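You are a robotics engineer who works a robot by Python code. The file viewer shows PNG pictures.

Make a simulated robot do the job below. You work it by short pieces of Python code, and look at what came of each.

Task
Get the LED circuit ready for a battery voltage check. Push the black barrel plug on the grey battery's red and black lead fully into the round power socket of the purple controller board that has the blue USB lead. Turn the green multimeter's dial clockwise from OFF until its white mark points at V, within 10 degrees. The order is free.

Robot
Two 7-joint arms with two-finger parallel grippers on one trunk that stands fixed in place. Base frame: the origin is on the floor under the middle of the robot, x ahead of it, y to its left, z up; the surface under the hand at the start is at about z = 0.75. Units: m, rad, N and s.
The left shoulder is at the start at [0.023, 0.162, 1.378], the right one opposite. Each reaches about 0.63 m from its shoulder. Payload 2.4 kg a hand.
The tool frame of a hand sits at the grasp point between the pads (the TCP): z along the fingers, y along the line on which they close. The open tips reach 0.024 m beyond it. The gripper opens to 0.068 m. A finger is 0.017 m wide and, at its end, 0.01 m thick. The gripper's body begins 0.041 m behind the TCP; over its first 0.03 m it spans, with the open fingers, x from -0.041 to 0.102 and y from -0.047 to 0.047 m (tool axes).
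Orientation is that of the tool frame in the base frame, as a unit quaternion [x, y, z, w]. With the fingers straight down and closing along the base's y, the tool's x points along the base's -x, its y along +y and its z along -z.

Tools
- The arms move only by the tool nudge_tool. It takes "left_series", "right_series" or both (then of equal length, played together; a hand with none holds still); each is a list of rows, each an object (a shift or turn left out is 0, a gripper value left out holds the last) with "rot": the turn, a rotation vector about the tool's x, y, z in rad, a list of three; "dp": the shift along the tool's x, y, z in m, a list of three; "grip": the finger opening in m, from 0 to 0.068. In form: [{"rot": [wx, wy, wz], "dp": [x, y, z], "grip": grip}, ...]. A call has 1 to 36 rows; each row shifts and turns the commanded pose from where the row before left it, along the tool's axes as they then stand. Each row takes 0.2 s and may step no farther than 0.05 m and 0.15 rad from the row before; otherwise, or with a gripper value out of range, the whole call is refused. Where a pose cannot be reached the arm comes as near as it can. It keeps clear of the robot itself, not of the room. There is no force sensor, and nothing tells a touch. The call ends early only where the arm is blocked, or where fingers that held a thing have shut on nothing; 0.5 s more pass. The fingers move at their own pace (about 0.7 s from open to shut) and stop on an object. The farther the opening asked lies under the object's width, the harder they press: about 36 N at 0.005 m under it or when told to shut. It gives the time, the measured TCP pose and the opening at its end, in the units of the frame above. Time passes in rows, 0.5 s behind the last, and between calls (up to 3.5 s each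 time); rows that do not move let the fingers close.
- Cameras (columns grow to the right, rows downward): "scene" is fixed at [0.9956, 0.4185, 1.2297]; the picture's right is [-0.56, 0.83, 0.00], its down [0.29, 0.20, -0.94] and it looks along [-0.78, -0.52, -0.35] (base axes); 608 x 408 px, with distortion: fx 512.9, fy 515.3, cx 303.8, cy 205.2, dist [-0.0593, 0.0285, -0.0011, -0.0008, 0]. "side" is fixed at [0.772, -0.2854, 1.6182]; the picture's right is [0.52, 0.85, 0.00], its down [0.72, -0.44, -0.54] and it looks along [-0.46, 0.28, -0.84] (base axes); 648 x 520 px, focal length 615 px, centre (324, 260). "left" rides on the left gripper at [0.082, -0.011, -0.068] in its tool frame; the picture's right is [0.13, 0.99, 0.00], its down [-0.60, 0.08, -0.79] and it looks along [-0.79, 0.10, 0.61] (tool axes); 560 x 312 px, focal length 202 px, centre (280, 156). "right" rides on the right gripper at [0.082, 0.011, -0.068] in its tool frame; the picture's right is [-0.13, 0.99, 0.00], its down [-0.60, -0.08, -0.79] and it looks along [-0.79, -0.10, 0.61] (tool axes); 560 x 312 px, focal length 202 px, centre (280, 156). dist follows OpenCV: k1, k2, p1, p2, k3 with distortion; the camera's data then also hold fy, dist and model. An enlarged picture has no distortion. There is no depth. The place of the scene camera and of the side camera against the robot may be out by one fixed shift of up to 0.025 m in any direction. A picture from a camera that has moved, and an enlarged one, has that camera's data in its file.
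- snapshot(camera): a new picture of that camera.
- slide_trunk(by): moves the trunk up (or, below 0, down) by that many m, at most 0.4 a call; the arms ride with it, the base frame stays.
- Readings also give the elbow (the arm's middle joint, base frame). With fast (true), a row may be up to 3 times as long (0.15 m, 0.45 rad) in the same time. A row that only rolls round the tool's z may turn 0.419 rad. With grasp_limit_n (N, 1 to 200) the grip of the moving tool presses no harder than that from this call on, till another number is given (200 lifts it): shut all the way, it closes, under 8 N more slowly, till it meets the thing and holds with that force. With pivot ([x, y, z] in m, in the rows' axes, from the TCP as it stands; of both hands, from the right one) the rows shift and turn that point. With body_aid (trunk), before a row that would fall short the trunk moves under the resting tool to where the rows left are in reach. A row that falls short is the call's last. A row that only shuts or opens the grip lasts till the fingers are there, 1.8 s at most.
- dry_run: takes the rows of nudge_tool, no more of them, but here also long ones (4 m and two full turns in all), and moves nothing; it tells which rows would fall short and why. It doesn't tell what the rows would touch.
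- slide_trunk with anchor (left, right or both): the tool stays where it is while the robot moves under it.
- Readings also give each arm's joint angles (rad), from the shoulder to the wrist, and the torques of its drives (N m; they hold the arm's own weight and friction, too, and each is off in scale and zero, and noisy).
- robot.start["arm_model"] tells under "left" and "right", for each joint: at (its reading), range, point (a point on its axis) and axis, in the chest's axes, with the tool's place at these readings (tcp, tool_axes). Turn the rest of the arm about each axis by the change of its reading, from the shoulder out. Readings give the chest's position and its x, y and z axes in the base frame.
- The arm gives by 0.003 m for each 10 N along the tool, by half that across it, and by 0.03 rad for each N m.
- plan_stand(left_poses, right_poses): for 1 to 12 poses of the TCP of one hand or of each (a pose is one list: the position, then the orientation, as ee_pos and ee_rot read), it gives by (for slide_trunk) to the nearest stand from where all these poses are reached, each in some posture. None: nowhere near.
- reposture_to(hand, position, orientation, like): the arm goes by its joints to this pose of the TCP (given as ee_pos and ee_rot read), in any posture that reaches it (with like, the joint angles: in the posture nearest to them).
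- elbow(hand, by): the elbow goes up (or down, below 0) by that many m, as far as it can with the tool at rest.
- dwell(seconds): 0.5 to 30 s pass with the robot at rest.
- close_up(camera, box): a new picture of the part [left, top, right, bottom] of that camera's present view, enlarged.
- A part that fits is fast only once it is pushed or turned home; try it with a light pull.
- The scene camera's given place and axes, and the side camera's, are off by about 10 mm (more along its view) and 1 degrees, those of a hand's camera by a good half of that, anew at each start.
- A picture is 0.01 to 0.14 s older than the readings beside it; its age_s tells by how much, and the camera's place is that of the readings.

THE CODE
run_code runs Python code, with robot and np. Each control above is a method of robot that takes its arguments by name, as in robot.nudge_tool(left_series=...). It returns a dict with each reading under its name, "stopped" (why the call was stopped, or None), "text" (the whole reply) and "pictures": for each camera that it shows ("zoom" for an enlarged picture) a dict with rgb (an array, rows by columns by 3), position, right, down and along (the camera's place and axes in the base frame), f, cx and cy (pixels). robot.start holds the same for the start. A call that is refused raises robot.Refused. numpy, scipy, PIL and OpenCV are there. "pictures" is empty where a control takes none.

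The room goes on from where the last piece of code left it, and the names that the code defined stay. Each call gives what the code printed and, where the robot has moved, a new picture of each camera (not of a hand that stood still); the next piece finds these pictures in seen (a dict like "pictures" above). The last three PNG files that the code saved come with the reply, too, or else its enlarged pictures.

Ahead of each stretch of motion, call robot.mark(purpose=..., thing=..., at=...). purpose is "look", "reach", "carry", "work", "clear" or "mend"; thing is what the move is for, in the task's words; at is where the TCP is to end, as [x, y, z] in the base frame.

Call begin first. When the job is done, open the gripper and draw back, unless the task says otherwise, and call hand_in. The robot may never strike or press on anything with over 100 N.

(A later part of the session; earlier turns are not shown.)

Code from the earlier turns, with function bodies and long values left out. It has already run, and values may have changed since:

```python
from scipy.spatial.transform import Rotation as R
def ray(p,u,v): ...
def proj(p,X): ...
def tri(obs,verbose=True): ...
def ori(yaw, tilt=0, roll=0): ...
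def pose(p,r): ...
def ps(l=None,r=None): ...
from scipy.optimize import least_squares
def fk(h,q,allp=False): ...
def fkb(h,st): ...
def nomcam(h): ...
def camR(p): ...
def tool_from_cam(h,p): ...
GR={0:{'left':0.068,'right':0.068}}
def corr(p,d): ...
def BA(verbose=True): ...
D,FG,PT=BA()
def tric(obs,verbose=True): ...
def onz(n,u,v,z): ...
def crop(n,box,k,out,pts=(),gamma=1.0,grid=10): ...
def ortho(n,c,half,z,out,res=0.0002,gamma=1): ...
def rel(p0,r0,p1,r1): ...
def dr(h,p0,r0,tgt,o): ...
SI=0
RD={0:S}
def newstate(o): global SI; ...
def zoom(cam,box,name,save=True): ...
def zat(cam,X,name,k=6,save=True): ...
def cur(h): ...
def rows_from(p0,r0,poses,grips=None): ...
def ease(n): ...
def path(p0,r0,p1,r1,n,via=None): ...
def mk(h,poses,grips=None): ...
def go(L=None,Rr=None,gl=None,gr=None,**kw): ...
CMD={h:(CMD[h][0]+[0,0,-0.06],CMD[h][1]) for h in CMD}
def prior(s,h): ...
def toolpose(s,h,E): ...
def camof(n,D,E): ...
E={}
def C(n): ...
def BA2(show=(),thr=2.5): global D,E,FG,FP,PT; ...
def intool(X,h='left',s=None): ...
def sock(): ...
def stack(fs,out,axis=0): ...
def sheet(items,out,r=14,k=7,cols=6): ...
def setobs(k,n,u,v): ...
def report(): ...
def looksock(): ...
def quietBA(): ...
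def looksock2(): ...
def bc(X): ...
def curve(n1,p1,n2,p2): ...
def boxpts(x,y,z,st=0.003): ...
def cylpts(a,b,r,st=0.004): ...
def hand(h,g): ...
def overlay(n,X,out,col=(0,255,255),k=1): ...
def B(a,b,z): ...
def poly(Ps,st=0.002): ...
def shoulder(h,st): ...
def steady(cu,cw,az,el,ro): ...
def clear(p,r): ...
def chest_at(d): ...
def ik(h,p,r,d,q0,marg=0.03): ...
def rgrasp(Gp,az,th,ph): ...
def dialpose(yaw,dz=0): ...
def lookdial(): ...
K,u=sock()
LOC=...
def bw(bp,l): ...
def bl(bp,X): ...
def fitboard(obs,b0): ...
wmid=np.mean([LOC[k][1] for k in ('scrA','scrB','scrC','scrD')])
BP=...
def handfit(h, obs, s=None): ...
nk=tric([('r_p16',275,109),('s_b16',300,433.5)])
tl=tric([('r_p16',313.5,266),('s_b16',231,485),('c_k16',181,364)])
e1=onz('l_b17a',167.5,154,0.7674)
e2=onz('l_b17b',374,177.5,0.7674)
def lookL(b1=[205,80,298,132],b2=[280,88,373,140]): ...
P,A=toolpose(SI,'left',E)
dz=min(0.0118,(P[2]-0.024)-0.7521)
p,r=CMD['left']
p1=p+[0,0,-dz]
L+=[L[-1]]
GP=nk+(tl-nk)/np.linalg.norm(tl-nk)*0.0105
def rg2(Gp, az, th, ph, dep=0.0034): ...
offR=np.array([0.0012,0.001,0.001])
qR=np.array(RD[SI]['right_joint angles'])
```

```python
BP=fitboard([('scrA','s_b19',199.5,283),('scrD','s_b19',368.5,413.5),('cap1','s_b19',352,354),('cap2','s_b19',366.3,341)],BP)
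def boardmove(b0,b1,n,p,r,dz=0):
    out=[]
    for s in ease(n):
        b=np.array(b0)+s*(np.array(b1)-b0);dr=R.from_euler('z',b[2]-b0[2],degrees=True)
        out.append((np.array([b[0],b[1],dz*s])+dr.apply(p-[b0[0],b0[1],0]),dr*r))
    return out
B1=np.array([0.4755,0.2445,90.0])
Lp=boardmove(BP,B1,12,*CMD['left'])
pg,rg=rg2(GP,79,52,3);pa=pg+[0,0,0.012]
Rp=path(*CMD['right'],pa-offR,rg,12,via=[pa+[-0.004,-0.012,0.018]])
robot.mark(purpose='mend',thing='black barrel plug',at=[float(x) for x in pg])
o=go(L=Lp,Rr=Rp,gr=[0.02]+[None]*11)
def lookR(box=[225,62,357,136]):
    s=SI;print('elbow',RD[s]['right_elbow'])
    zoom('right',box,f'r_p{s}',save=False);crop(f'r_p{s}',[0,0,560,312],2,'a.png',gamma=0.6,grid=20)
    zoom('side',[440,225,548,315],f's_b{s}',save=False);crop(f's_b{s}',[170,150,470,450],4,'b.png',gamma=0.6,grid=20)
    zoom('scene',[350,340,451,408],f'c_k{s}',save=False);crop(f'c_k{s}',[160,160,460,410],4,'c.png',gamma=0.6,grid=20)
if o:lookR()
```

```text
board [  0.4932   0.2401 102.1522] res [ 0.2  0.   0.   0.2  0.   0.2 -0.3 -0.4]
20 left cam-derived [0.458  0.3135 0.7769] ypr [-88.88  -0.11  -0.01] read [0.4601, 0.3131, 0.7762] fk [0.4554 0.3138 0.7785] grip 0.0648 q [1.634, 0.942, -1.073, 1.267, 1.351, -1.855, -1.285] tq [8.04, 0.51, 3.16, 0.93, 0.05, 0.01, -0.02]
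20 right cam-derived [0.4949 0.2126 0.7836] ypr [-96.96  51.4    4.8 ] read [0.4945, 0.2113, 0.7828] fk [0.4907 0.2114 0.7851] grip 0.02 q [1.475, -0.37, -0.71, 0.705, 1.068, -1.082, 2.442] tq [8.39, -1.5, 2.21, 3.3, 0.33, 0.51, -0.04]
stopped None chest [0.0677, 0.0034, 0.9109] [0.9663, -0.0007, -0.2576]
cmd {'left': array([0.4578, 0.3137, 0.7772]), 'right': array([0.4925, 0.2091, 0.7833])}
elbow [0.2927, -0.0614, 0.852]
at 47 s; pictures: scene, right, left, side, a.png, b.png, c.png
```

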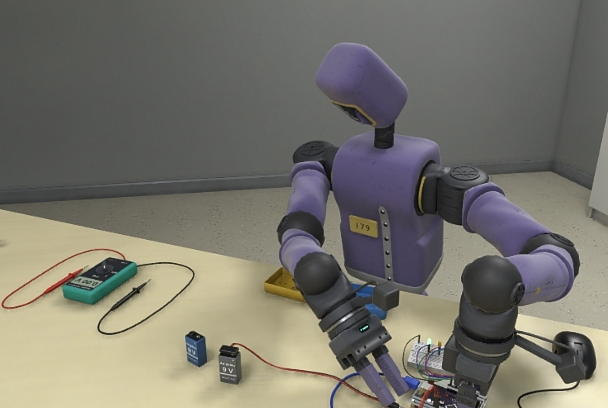

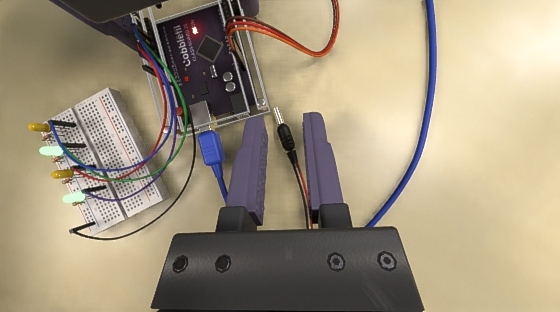

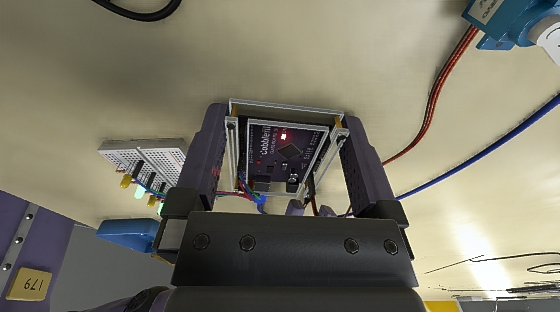

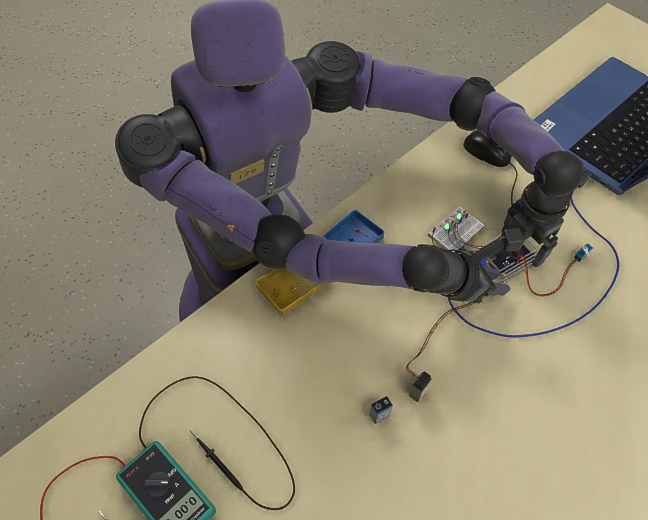

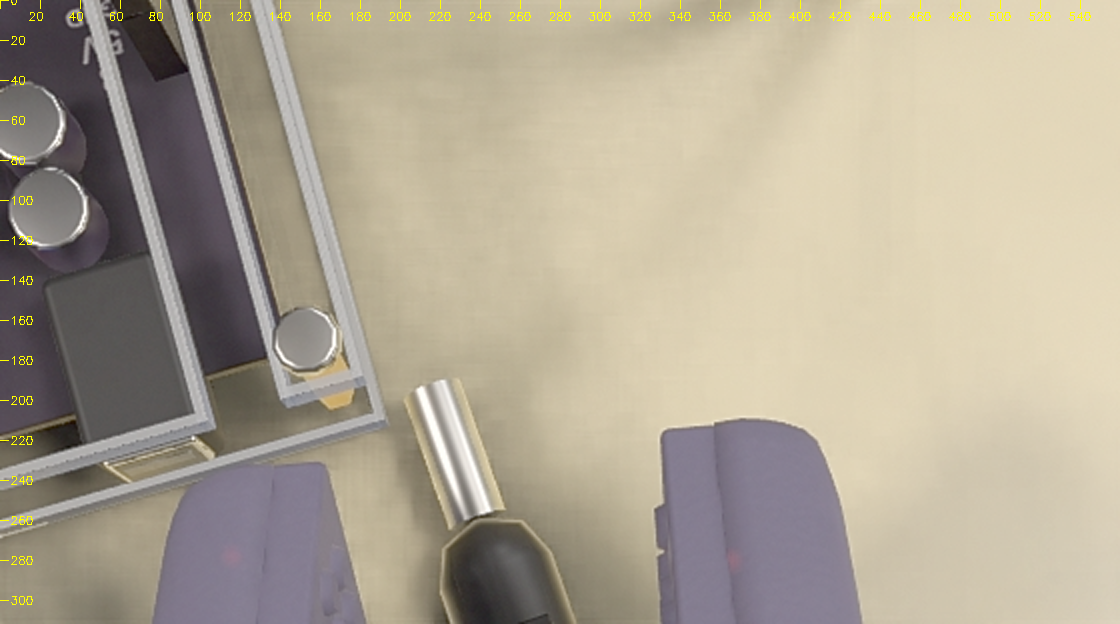

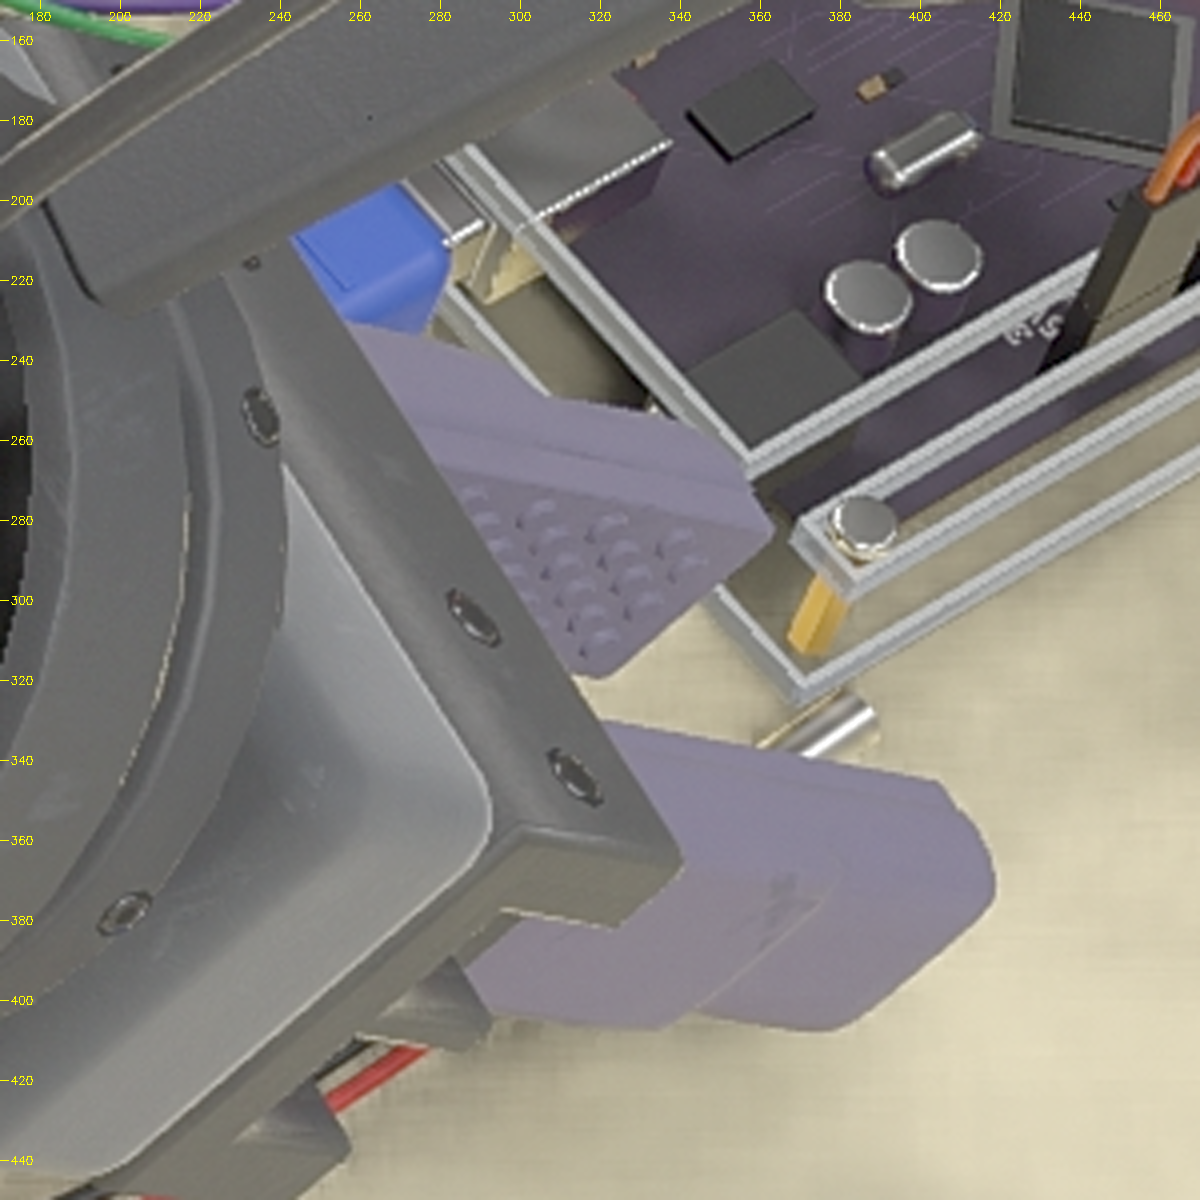

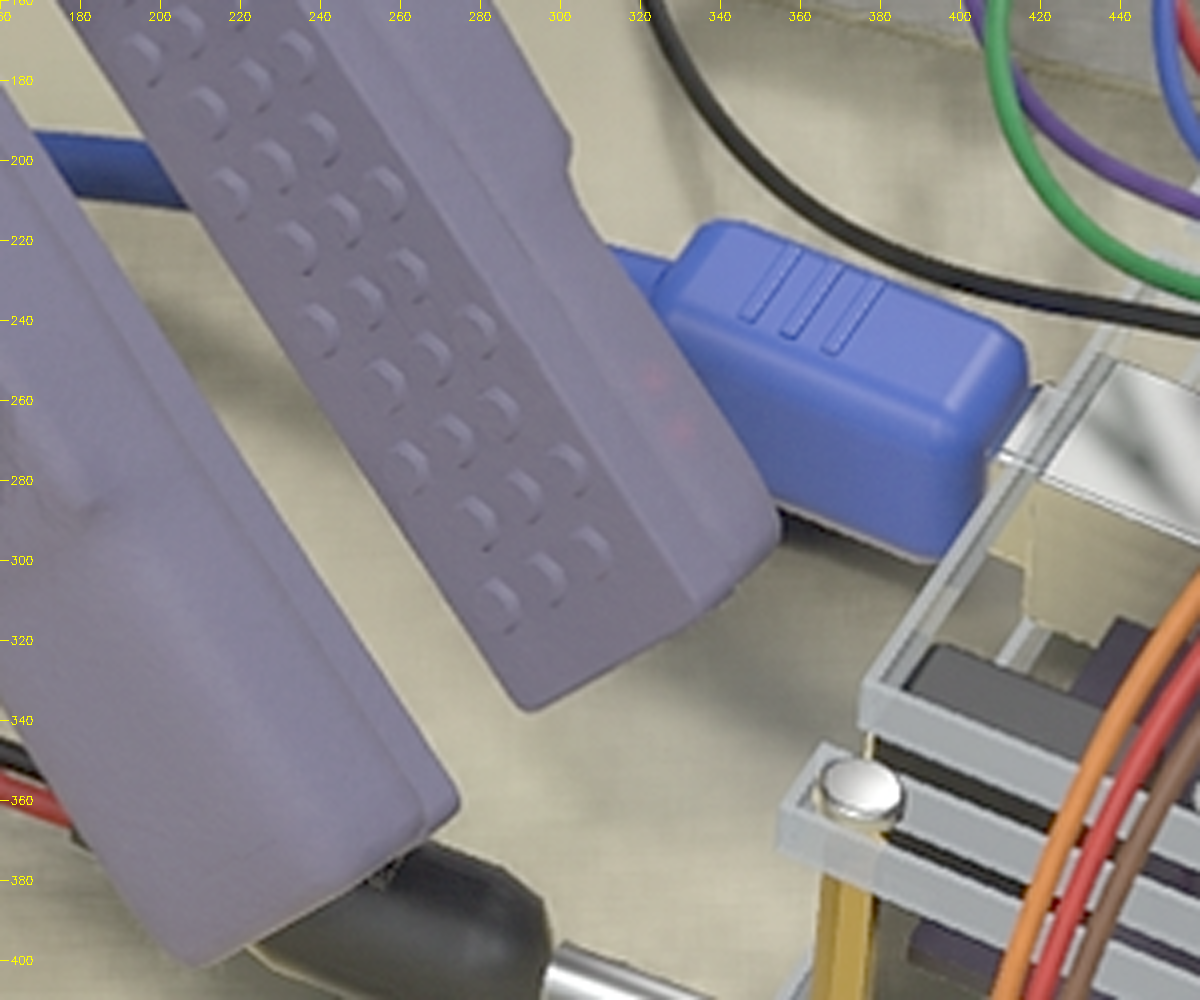

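```python
def bw4(b,l): return bw(b,l)+[0,0,b[3]]
def statefit(bo,fo=(),wo=(),to=(),b0=None):
    # bo: board landmarks; fo: right finger corners; wo: world points; to: points fixed in the right tool
    s=SI;g=GR[s]['right']
    def f(x):
        E2=dict(E);E2[(s,'right')]=x[4:];P,A=toolpose(s,'right',E2);Cs={};r=[]
        def pr(n,X):
            if n not in Cs:Cs[n]=camof(n,D,E2)
            return proj(Cs[n],X)
        for k,n,a,b in bo:r+=list(pr(n,bw4(x[:4],LOC[k]))-[a,b])
        for sx,sy,n,a,b in fo:r+=list((pr(n,P+A@[sx*(.0085+FG[0]),sy*(g/2+FG[1]),.024+FG[2]])-[a,b])/1.5)
        for X,n,a,b in wo:r+=list(pr(n,X)-[a,b])
        for Y,n,a,b in to:r+=list(pr(n,P+A@Y)-[a,b])
        return np.r_[r,x[3]/0.002,x[4:7]/0.002,x[7:]/0.002]
    q=least_squares(f,np.r_[b0[:3],0,np.zeros(6)],x_scale=[.001,.001,1,.001]+[.001]*6)
    E[(s,'right')]=q.x[4:];P=toolpose(s,'right',E)[0]
    print('board',q.x[:4],'hand',P,'minus cmd',P-CMD['right'][0],'\nres',q.fun[:-7].round(1));return q.x[:4]
BP=statefit([('scrD','s_b20',386,280.5),('cap1','s_b20',387,224),('cap2','s_b20',404.5,214),('scrD','c_k20',375.5,356.7),('lid','c_k20',375.5,331),('st1','c_k20',365.5,346),('st2','c_k20',354.5,362.5),
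 ('scrD','r_p20',153,169),('cap1','r_p20',24.5,103.5),('lid','r_p20',104.5,207.5),('st1','r_p20',140,196.5),('st2','r_p20',181,186.5)],
 [(-1,-1,'c_k20',292,338.5),(1,-1,'c_k20',335,312.5),(1,1,'c_k20',275.5,361),(1,-1,'s_b20',364,282),(-1,-1,'s_b20',320,320),(1,-1,'r_p20',162,231),(1,1,'r_p20',330.5,214.5)],
 [(nk,'r_p20',237.5,258)],b0=B1)
P,A=toolpose(SI,'right',E)
GP=nk+(tl-nk)/np.linalg.norm(tl-nk)*0.0108
pg,rg=rg2(GP,79,52,3,dep=0.003);print('target',pg,'delta',pg-P,'corner now',P+A@[-.0085,0,.024])
X=rg.apply(np.concatenate(hand('right',0.02)))+pg;print('lowest',X[:,2].min())
```

```text
board [ 0.4749  0.2432 90.3078  0.    ] hand [0.4937 0.2112 0.7836] minus cmd [0.0012 0.002  0.0003] 
res [ 0.2 -0.3  0.1 -0.2  0.1 -0.5  0.1  0.4  0.2  0.4  0.4  0.1  1.  -0.5 -0.  -0.3 -0.1 -0.8 -0.6  1.1  0.9  2.   0.7 -0.7 -1.9  0.2 -0.5  0.5  0.4
 -0.9 -0.1  1.1  1.   0.2  1.4  0.1  0.3  0.8  0.1 -0.7]
target [0.4937 0.2099 0.7727] delta [ 0.     -0.0013 -0.0109] corner now [0.4973 0.2242 0.7621]
lowest 0.7502400309709158
at 47 s; pictures: none, as the robot has not moved
```

```python
p,r=CMD['right'];p1=p+(pg-P)+[0,0,0.0002];L=path(p,r,p1,r,5);L+=[L[-1]]*2
o=go(Rr=L,gr=[None]*5+[0.0,None])
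if o:lookR([225,85,357,159])
```

```text
21 left cam-derived [0.458  0.3134 0.7769] ypr [-88.86  -0.11  -0.01] read [0.4601, 0.313, 0.7762] fk [0.4553 0.3137 0.7786] grip 0.0648 q [1.634, 0.942, -1.073, 1.267, 1.351, -1.855, -1.285] tq [8.1, 0.31, 3.0, 1.03, -0.02, 0.01, -0.05]
21 right cam-derived [0.4921 0.2069 0.7729] ypr [-96.93  51.76   4.97] read [0.4929, 0.2073, 0.7743] fk [0.4902 0.2063 0.7739] grip 0.0077 q [1.424, -0.342, -0.717, 0.759, 1.056, -1.075, 2.44] tq [8.29, -1.94, 1.96, 2.45, 0.17, 0.21, -0.07]
stopped None chest [0.0676, 0.0033, 0.9109] [0.9663, -0.0006, -0.2574]
cmd {'left': array([0.4578, 0.3137, 0.7772]), 'right': array([0.4925, 0.2078, 0.7726])}
elbow [0.2925, -0.0635, 0.8394]
at 50 s; pictures: scene, right, side, a.png, b.png, c.png
```

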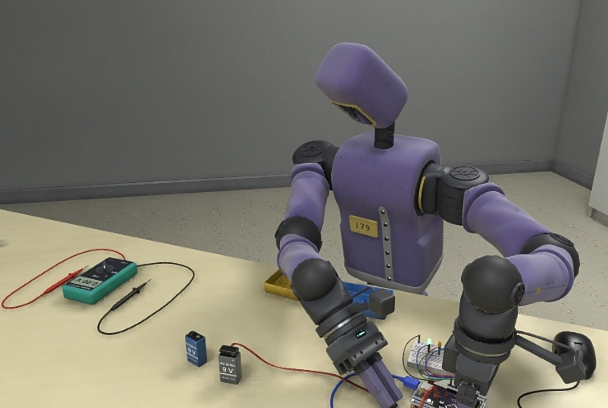

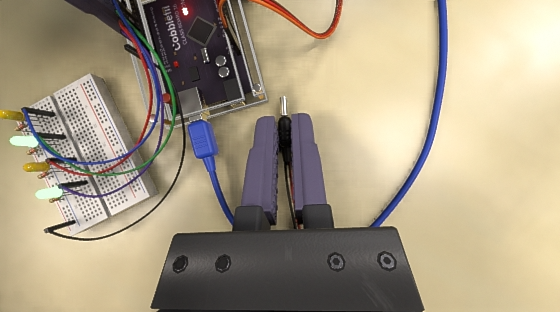

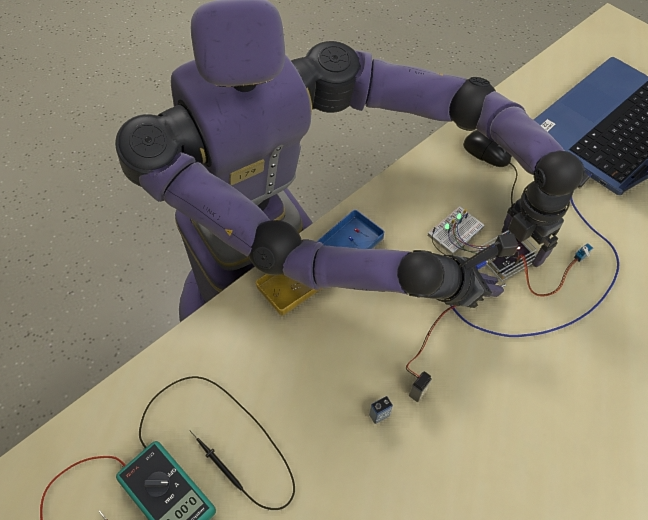

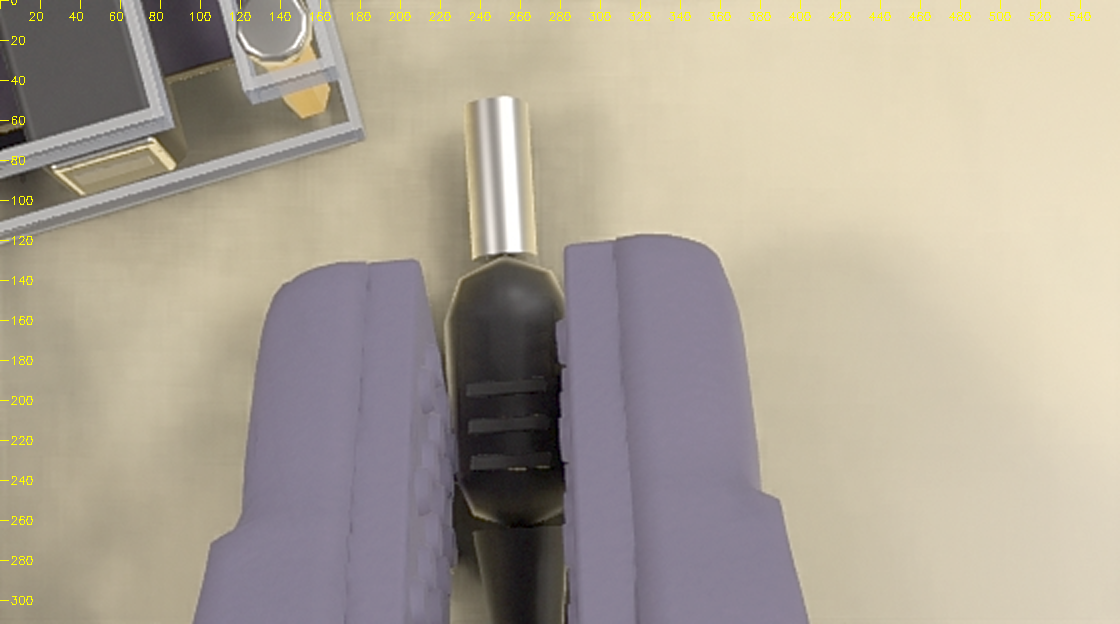

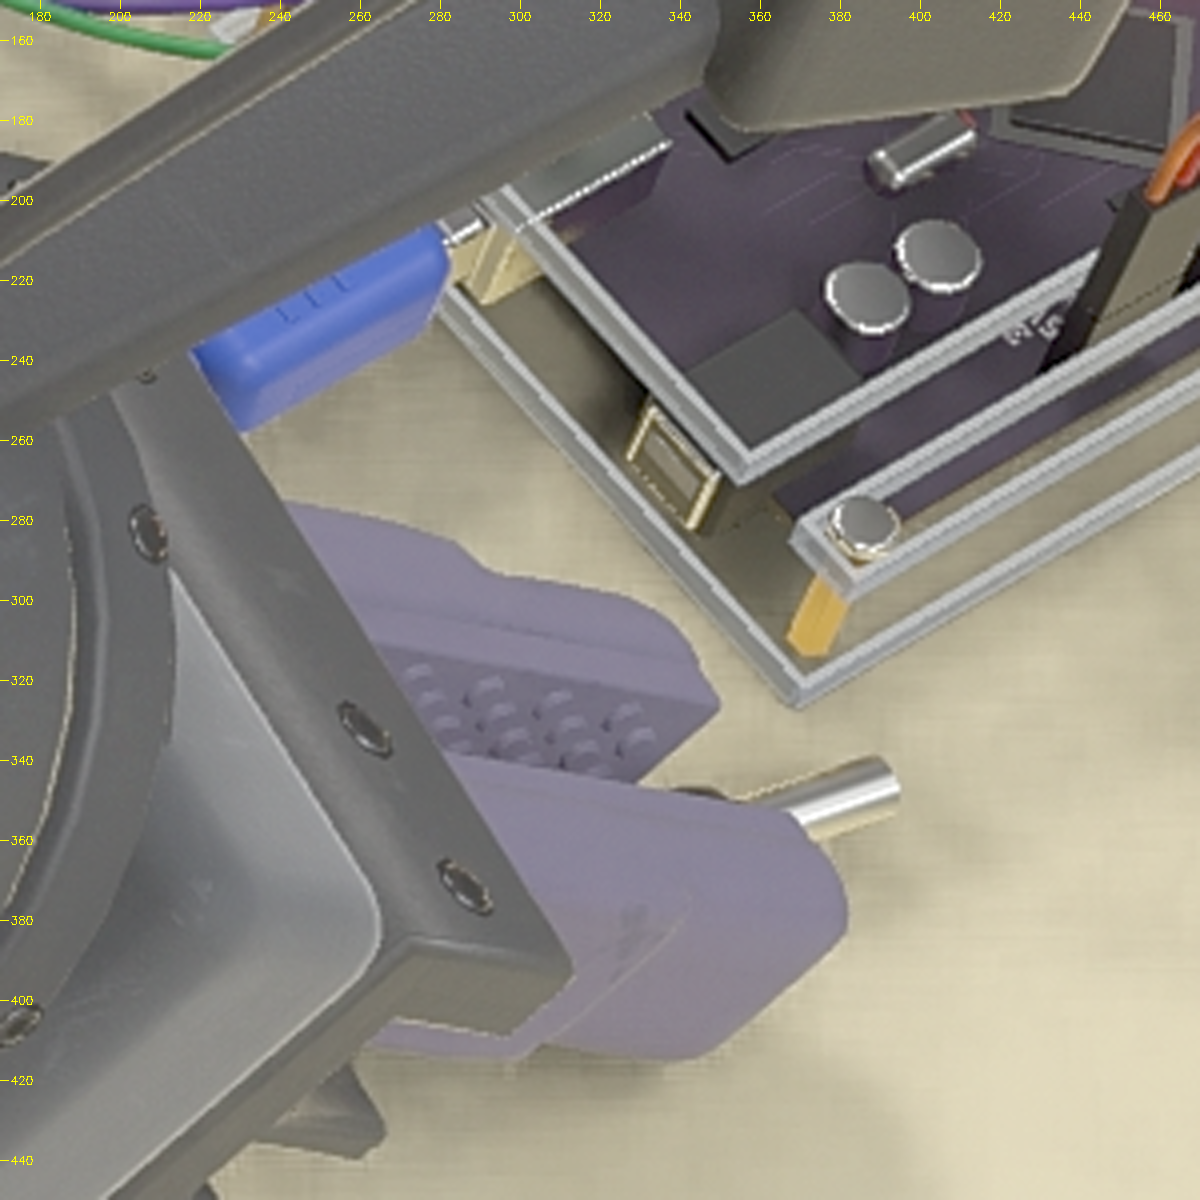

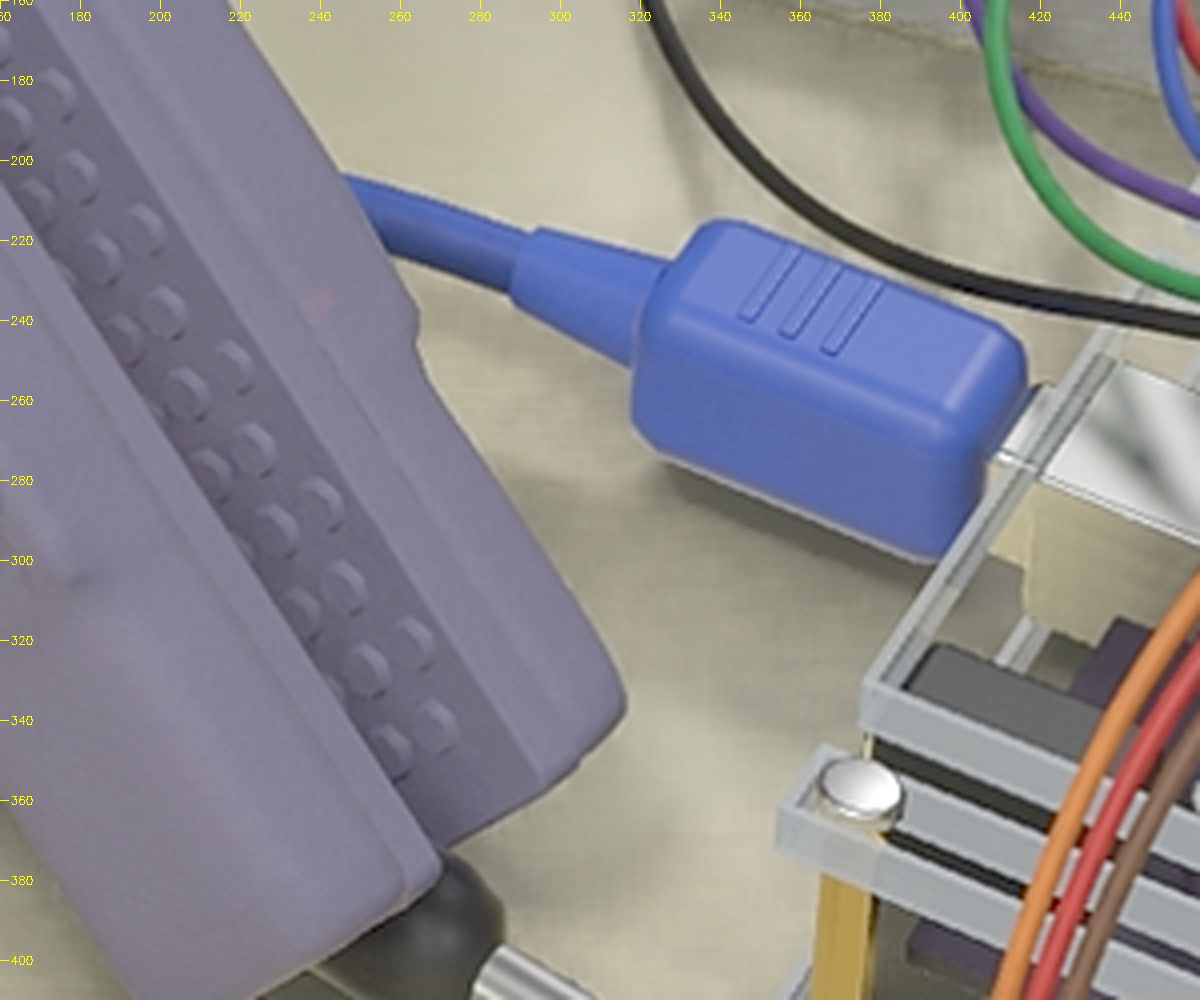

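```python
BP=statefit([('scrD','s_b21',386,280.5),('cap1','s_b21',387,224),('cap2','s_b21',404.5,214),('scrD','c_k21',375.5,356.7),('lid','c_k21',375.5,331),('st1','c_k21',365.5,346),('st2','c_k21',354.5,362.5),('kBL','s_b21',327.5,264),('kBR','s_b21',342.7,281.3),
 ('scrD','r_p21',136.5,14),('lid','r_p21',81,55.5),('st1','r_p21',122,45),('st2','r_p21',167,33.5),('kTL','r_p21',27.5,83.5),('kTR','r_p21',77.5,71),('kBR','r_p21',86.5,84.5),('kBL','r_p21',41,96.5)],
 [(1,-1,'c_k21',296,357.5),(1,1,'c_k21',271,377),(1,-1,'s_b21',350.5,326),(1,-1,'r_p21',208.5,129.5),(1,1,'r_p21',282.5,122)],b0=BP)
P,A=toolpose(SI,'right',E)
tp=tric([('r_p21',248.3,50.5),('s_b21',391.5,345)]);nk2=tric([('r_p21',252.5,127),('c_k21',283,403)])
RT,RN=A.T@(tp-P),A.T@(nk2-P);d=tp-nk2;print(RT,RN,np.linalg.norm(d),np.degrees(np.arctan2(d[1],d[0])),np.degrees(np.arcsin(d[2]/np.linalg.norm(d))))
cn=P+A@[-.0085,0,.024];print('corner',cn,nk2-cn)
qR=np.array(RD[SI]['right_joint angles'])
def rpose(neck,az,ph=0):
    r=rg2(np.zeros(3),az,52,ph)[1];return np.array(neck)-r.apply(RN),r
for b in ([0.4749,0.2432,90.3],[0.474,0.23,90],[0.472,0.228,88],[0.47,0.228,86],[0.468,0.226,88]):
    for ex in (0.016,0.003,-0.003):
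        pp,rr=rpose(bw(b,[-ex,0,K[2]]),b[2]);q,e,el=ik('right',pp-[0.003,0,0],rr,0.467,qR,0.0)
        print(b,ex,round(e,1),q.round(2),el.round(3),robot.dry_run(right_series=mk('right',[(pp-offR,rr)]))['text'][:80])
print('tray',tric([('s_0',283,309),('c_lg4',182,62)]))
```

```text
board [ 0.4747  0.2433 89.5676 -0.0001] hand [0.4928 0.2065 0.7723] minus cmd [ 0.0003 -0.0013 -0.0003] 
res [-0.7 -0.2  0.2  0.1  0.4  0.  -0.3  0.2  0.3  0.3  0.2 -0.2  0.5 -0.8 -0.   0.5  0.1  0.3 -0.7 -0.6  0.3  1.8  0.2  1.5  0.4 -0.7  0.4  0.9 -1.9
 -0.7  0.5 -1.8  1.  -0.5 -0.  -0.1  0.   0.1 -0.   0.6  1.7  0.3  0.   0.8]
[0.5008 0.2418 0.7551] [0.0, 0.0]
[0.4987 0.231  0.7557] [0.2, 0.2]
[0.0088 0.0003 0.039 ] [0.0024 0.0003 0.0301] 0.010949191909929311 78.97009102196488 -2.710732116824656
corner [0.4965 0.2197 0.7508] [0.0022 0.0113 0.0048]
[0.4749, 0.2432, 90.3] 0.016 0.0 [ 1.49 -0.39 -0.63  0.56  1.21 -1.2   2.17] [ 0.293 -0.058  0.858] every row is in reach
[0.4749, 0.2432, 90.3] 0.003 0.8 [ 1.75 -0.4  -1.56  0.34  2.3  -0.97  2.04] [ 0.292 -0.046  0.891] every row is in reach
[0.4749, 0.2432, 90.3] -0.003 3.7 [ 1.75 -0.4  -1.57  0.36  2.29 -0.95  2.06] [ 0.292 -0.046  0.891] every row is in reach
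[0.474, 0.23, 90] 0.016 0.0 [ 1.43 -0.32 -0.66  0.73  1.2  -1.24  2.25] [ 0.295 -0.073  0.841] every row is in reach
[0.474, 0.23, 90] 0.003 0.0 [ 1.48 -0.38 -0.64  0.6   1.2  -1.2   2.2 ] [ 0.293 -0.06   0.854] every row is in reach
[0.474, 0.23, 90] -0.003 0.0 [ 1.52 -0.4  -0.7   0.52  1.28 -1.16  2.18] [ 0.292 -0.055  0.863] every row is in reach
[0.472, 0.228, 88] 0.016 0.0 [ 1.38 -0.28 -0.69  0.85  1.17 -1.23  2.35] [ 0.295 -0.081  0.83 ] every row is in reach
[0.472, 0.228, 88] 0.003 0.0 [ 1.42 -0.34 -0.68  0.75  1.17 -1.2   2.31] [ 0.293 -0.068  0.84 ] every row is in reach
[0.472, 0.228, 88] -0.003 0.0 [ 1.44 -0.37 -0.67  0.69  1.17 -1.18  2.29] [ 0.292 -0.062  0.846] every row is in reach
[0.47, 0.228, 86] 0.016 0.0 [ 1.35 -0.26 -0.71  0.94  1.14 -1.22  2.43] [ 0.293 -0.085  0.822] every row is in reach
[0.47, 0.228, 86] 0.003 0.0 [ 1.38 -0.32 -0.71  0.84  1.13 -1.19  2.4 ] [ 0.292 -0.073  0.831] every row is in reach
[0.47, 0.228, 86] -0.003 0.0 [ 1.4  -0.34 -0.7   0.79  1.13 -1.18  2.38] [ 0.291 -0.067  0.836] every row is in reach
[0.468, 0.226, 88] 0.016 0.0 [ 1.36 -0.26 -0.7   0.91  1.16 -1.24  2.38] [ 0.294 -0.085  0.824] every row is in reach
[0.468, 0.226, 88] 0.003 0.0 [ 1.39 -0.32 -0.69  0.82  1.16 -1.21  2.35] [ 0.293 -0.073  0.833] every row is in reach
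[0.468, 0.226, 88] -0.003 0.0 [ 1.41 -0.34 -0.69  0.77  1.16 -1.2   2.33] [ 0.292 -0.067  0.838] every row is in reach
[ 0.3036 -0.0564  0.7108] [30.2, 30.2]
tray [ 0.3036 -0.0564  0.7108]
at 50 s; pictures: scene, side
```

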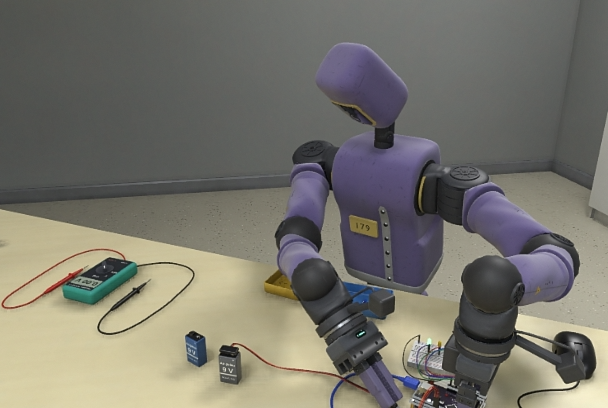

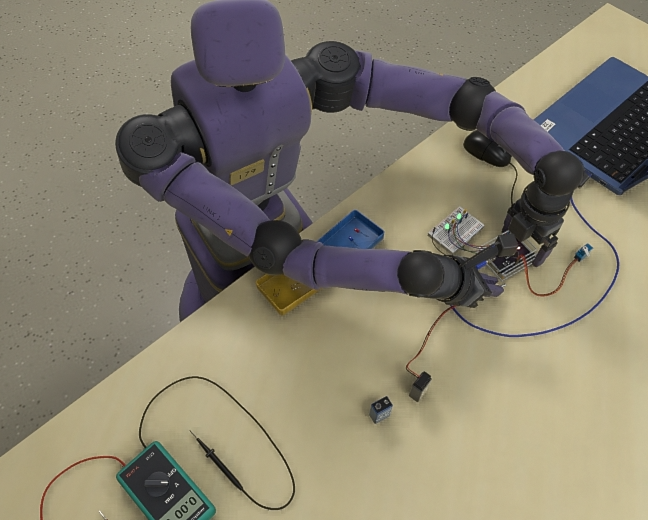

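```python
BPc=np.array([BP[0],BP[1],90.1]);B2=np.array([0.473,0.231,89.5])
Lp=boardmove(BPc,B2,12,*CMD['left'])
offR=np.array([0.0008,0.0,0.0])
pp,rr=rpose(bw(B2,[-0.0155,0,K[2]+0.0002]),B2[2])
p,r=CMD['right']
Rp=path(p,r,pp-offR,rr,12,via=[p+[-0.003,-0.011,0.007]])
robot.mark(purpose='carry',thing='black barrel plug',at=[float(x) for x in pp])
o=go(L=Lp,Rr=Rp)
def lookR2():
    s=SI;print('elbow',RD[s]['right_elbow'])
    zoom('right',[236,70,329,122],f'r_p{s}',save=False);crop(f'r_p{s}',[0,0,560,312],2,'a.png',gamma=0.6,grid=20)
    zoom('side',[440,225,548,315],f's_b{s}',save=False);crop(f's_b{s}',[220,210,390,360],7,'b.png',gamma=0.6)
    zoom('scene',[350,340,451,408],f'c_k{s}',save=False);crop(f'c_k{s}',[210,250,390,390],7,'c.png',gamma=0.6)
if o:lookR2()
```

```text
22 left cam-derived [0.4572 0.3023 0.7771] ypr [-89.3   -0.28  -0.04] read [0.4581, 0.3023, 0.777] fk [0.4542 0.3021 0.7784] grip 0.0648 q [1.625, 0.935, -1.068, 1.309, 1.36, -1.861, -1.248] tq [7.86, 0.96, 3.01, 0.88, -0.01, -0.01, -0.05]
22 right cam-derived [0.4733 0.1899 0.7772] ypr [-90.67  51.78  -0.34] read [0.4716, 0.1888, 0.7771] fk [0.4692 0.1899 0.7789] grip 0.0077 q [1.412, -0.297, -0.663, 0.81, 1.183, -1.257, 2.299] tq [8.97, -2.35, 2.18, 3.12, 0.37, 0.52, 0.02]
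stopped None chest [0.0677, 0.0031, 0.9109] [0.9663, -0.0007, -0.2576]
cmd {'left': array([0.4569, 0.3016, 0.7772]), 'right': array([0.4715, 0.1903, 0.776 ])}
elbow [0.299, -0.0762, 0.8368]
at 53 s; pictures: scene, right, left, side, a.png, b.png, c.png
```

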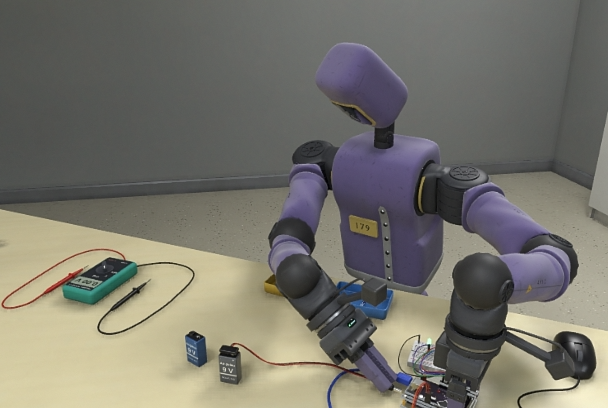

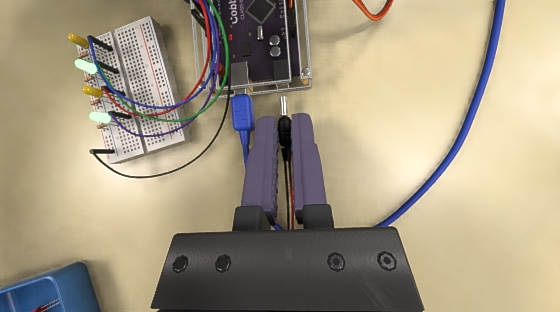

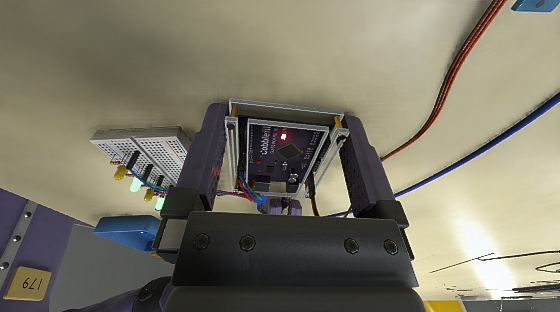

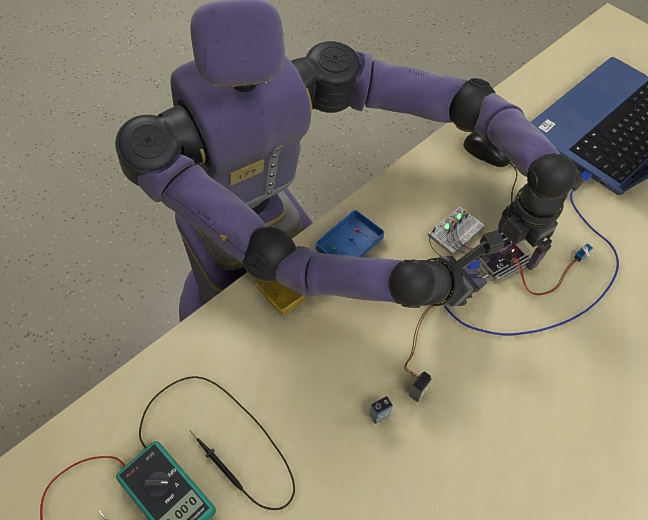

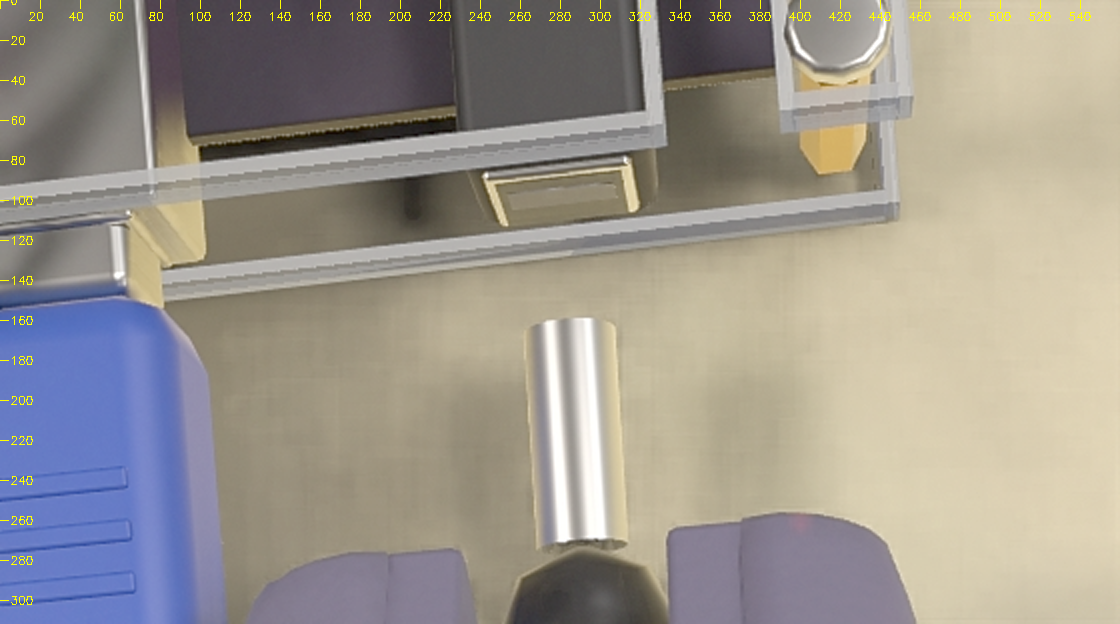

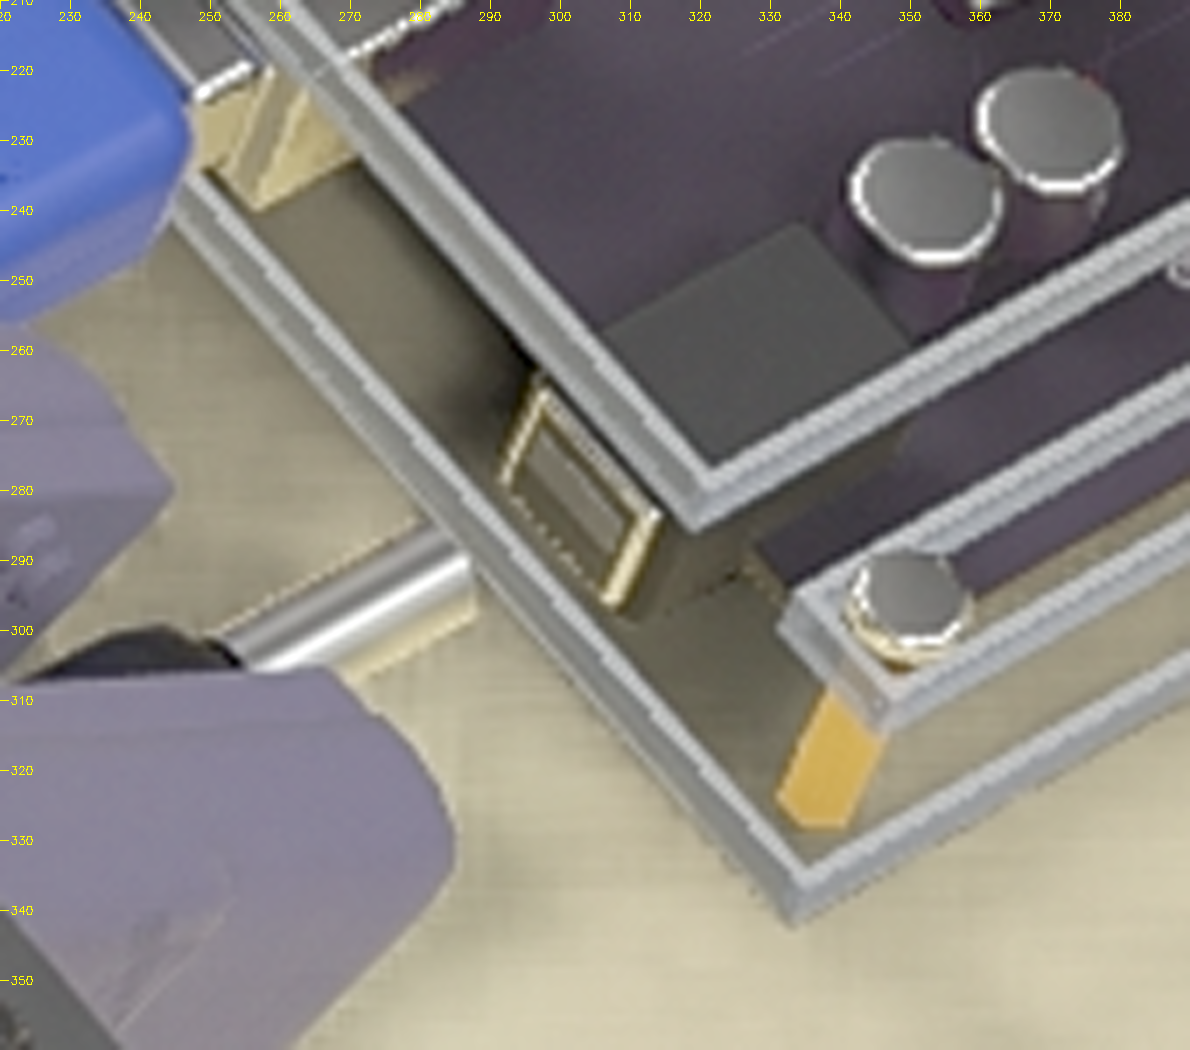

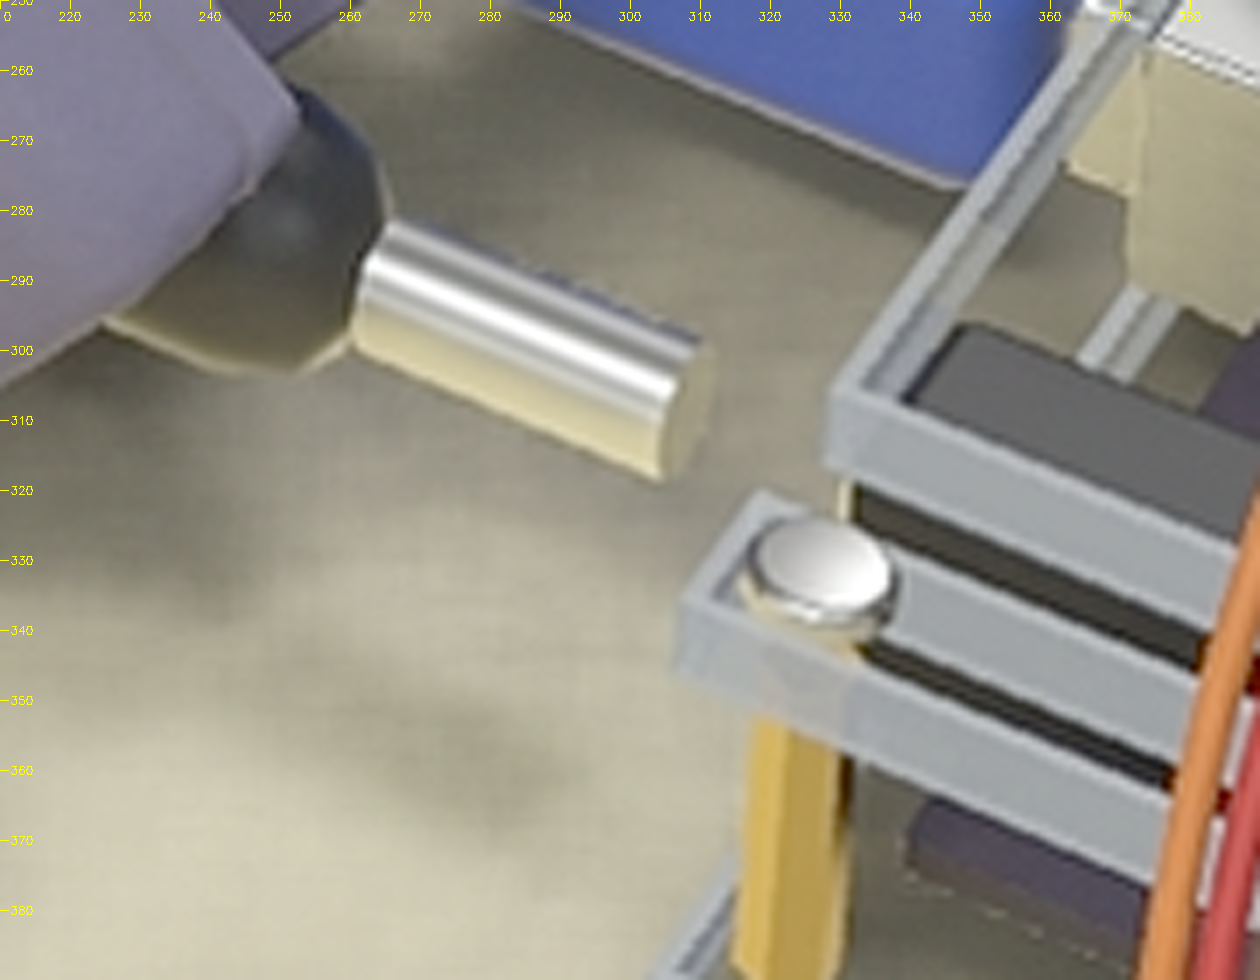

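```python
BO22=[('scrD','s_b22',349.8,295),('cap1','s_b22',352.5,238.5),('cap2','s_b22',370,228.3),('kTL','s_b22',297.7,266.5),('kTR','s_b22',313,284),('kBR','s_b22',307.3,296),('kBL','s_b22',292.3,278.7),('lid','s_b22',321.5,280),
 ('scrD','c_k22',327.8,331.5),('lid','c_k22',328.3,305.5),('st1','c_k22',318.5,320),('st2','c_k22',306.7,336.5),
 ('scrD','r_p22',418,13.5),('lid','r_p22',331,63),('st1','r_p22',389,56),('st2','r_p22',456,48),('kTL','r_p22',243.5,87.5),('kTR','r_p22',313.5,79.5),('kBR','r_p22',316.5,105),('kBL','r_p22',251.5,112.5)]
BP=statefit(BO22,[(1,1,'c_k22',253.5,266),(1,-1,'s_b22',245,280),(1,-1,'r_p22',230.5,274),(1,1,'r_p22',333.5,264)],b0=B2)
tp=tric([('r_p22',285,163.5),('s_b22',284,291.3),('c_k22',308.3,308.7)]);nk2=tric([('r_p22',291,272),('c_k22',264,290.5)])
P,A=toolpose(SI,'right',E);RT,RN=A.T@(tp-P),A.T@(nk2-P);print(RT,RN)
KZ=K[2]
def off(X):return bl(BP,X)-[0,0,round((KZ+BP[3])*1000,2)]
print('tip',off(tp),'neck',off(nk2))
print('usb edge',off(onz('r_p22',104,188,0.755)))
```

```text
board [ 0.4732  0.2317 89.1709 -0.0001] hand [0.4726 0.1892 0.7768] minus cmd [ 0.0011 -0.0011  0.0007] 
res [-0.4  0.1 -0.   0.1  0.3  0.3 -0.1 -0.1 -0.  -0.4  0.1 -0.  -0.  -0.  -0.5 -0.1 -0.6 -0.4  0.5  0.6 -0.2  0.3  0.5 -0.8 -0.2 -0.1 -0.8 -1.1  0.2
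  0.5 -0.3 -0.1  0.3  1.7 -0.7  1.4  0.9 -1.3  1.  -1.1 -0.2  0.4  1.   0.3  1.6  0.5  0.8  0.9]
[0.4731 0.225  0.7595] [0.1, 0.1, 0.0]
[0.4729 0.2143 0.7593] [0.2, 0.2]
[0.0086 0.0003 0.0388] [0.0019 0.0001 0.0306]
tip [-6.73  0.    0.38] neck [-17.35  -0.06   0.2 ]
usb edge [ -6.11 -19.16  -4.12]
at 53 s; pictures: none, as the robot has not moved
```

```python
def axes():
    a=np.radians(BP[2]);uu=np.array([np.cos(a),np.sin(a),0]);return uu,np.array([uu[1],-uu[0],0])
uu,ww=axes();p,r=CMD['right'];p1=p+0.0072*uu+[0,0,-0.0002]
robot.mark(purpose='work',thing='black barrel plug into the round power socket',at=[float(x) for x in P+0.016*uu])
o=go(Rr=path(p,r,p1,r,5))
if o:lookR2()
```

```text
23 left cam-derived [0.4573 0.3024 0.7771] ypr [-89.29  -0.28  -0.04] read [0.458, 0.3024, 0.777] fk [0.4542 0.3023 0.7784] grip 0.0648 q [1.625, 0.935, -1.068, 1.309, 1.36, -1.861, -1.248] tq [7.95, 0.42, 3.1, 1.01, 0.04, 0.07, -0.02]
23 right cam-derived [0.4727 0.1969 0.7763] ypr [-90.54  51.76  -0.26] read [0.473, 0.1962, 0.7762] fk [0.469  0.197  0.7781] grip 0.0077 q [1.428, -0.325, -0.661, 0.759, 1.182, -1.237, 2.283] tq [8.93, -2.36, 1.96, 3.22, 0.4, 0.51, -0.01]
stopped None chest [0.0677, 0.0032, 0.9109] [0.9663, -0.0006, -0.2575]
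cmd {'left': array([0.4569, 0.3016, 0.7772]), 'right': array([0.4716, 0.1975, 0.7758])}
elbow [0.2953, -0.0715, 0.843]
at 54 s; pictures: scene, right, side, a.png, b.png, c.png
```

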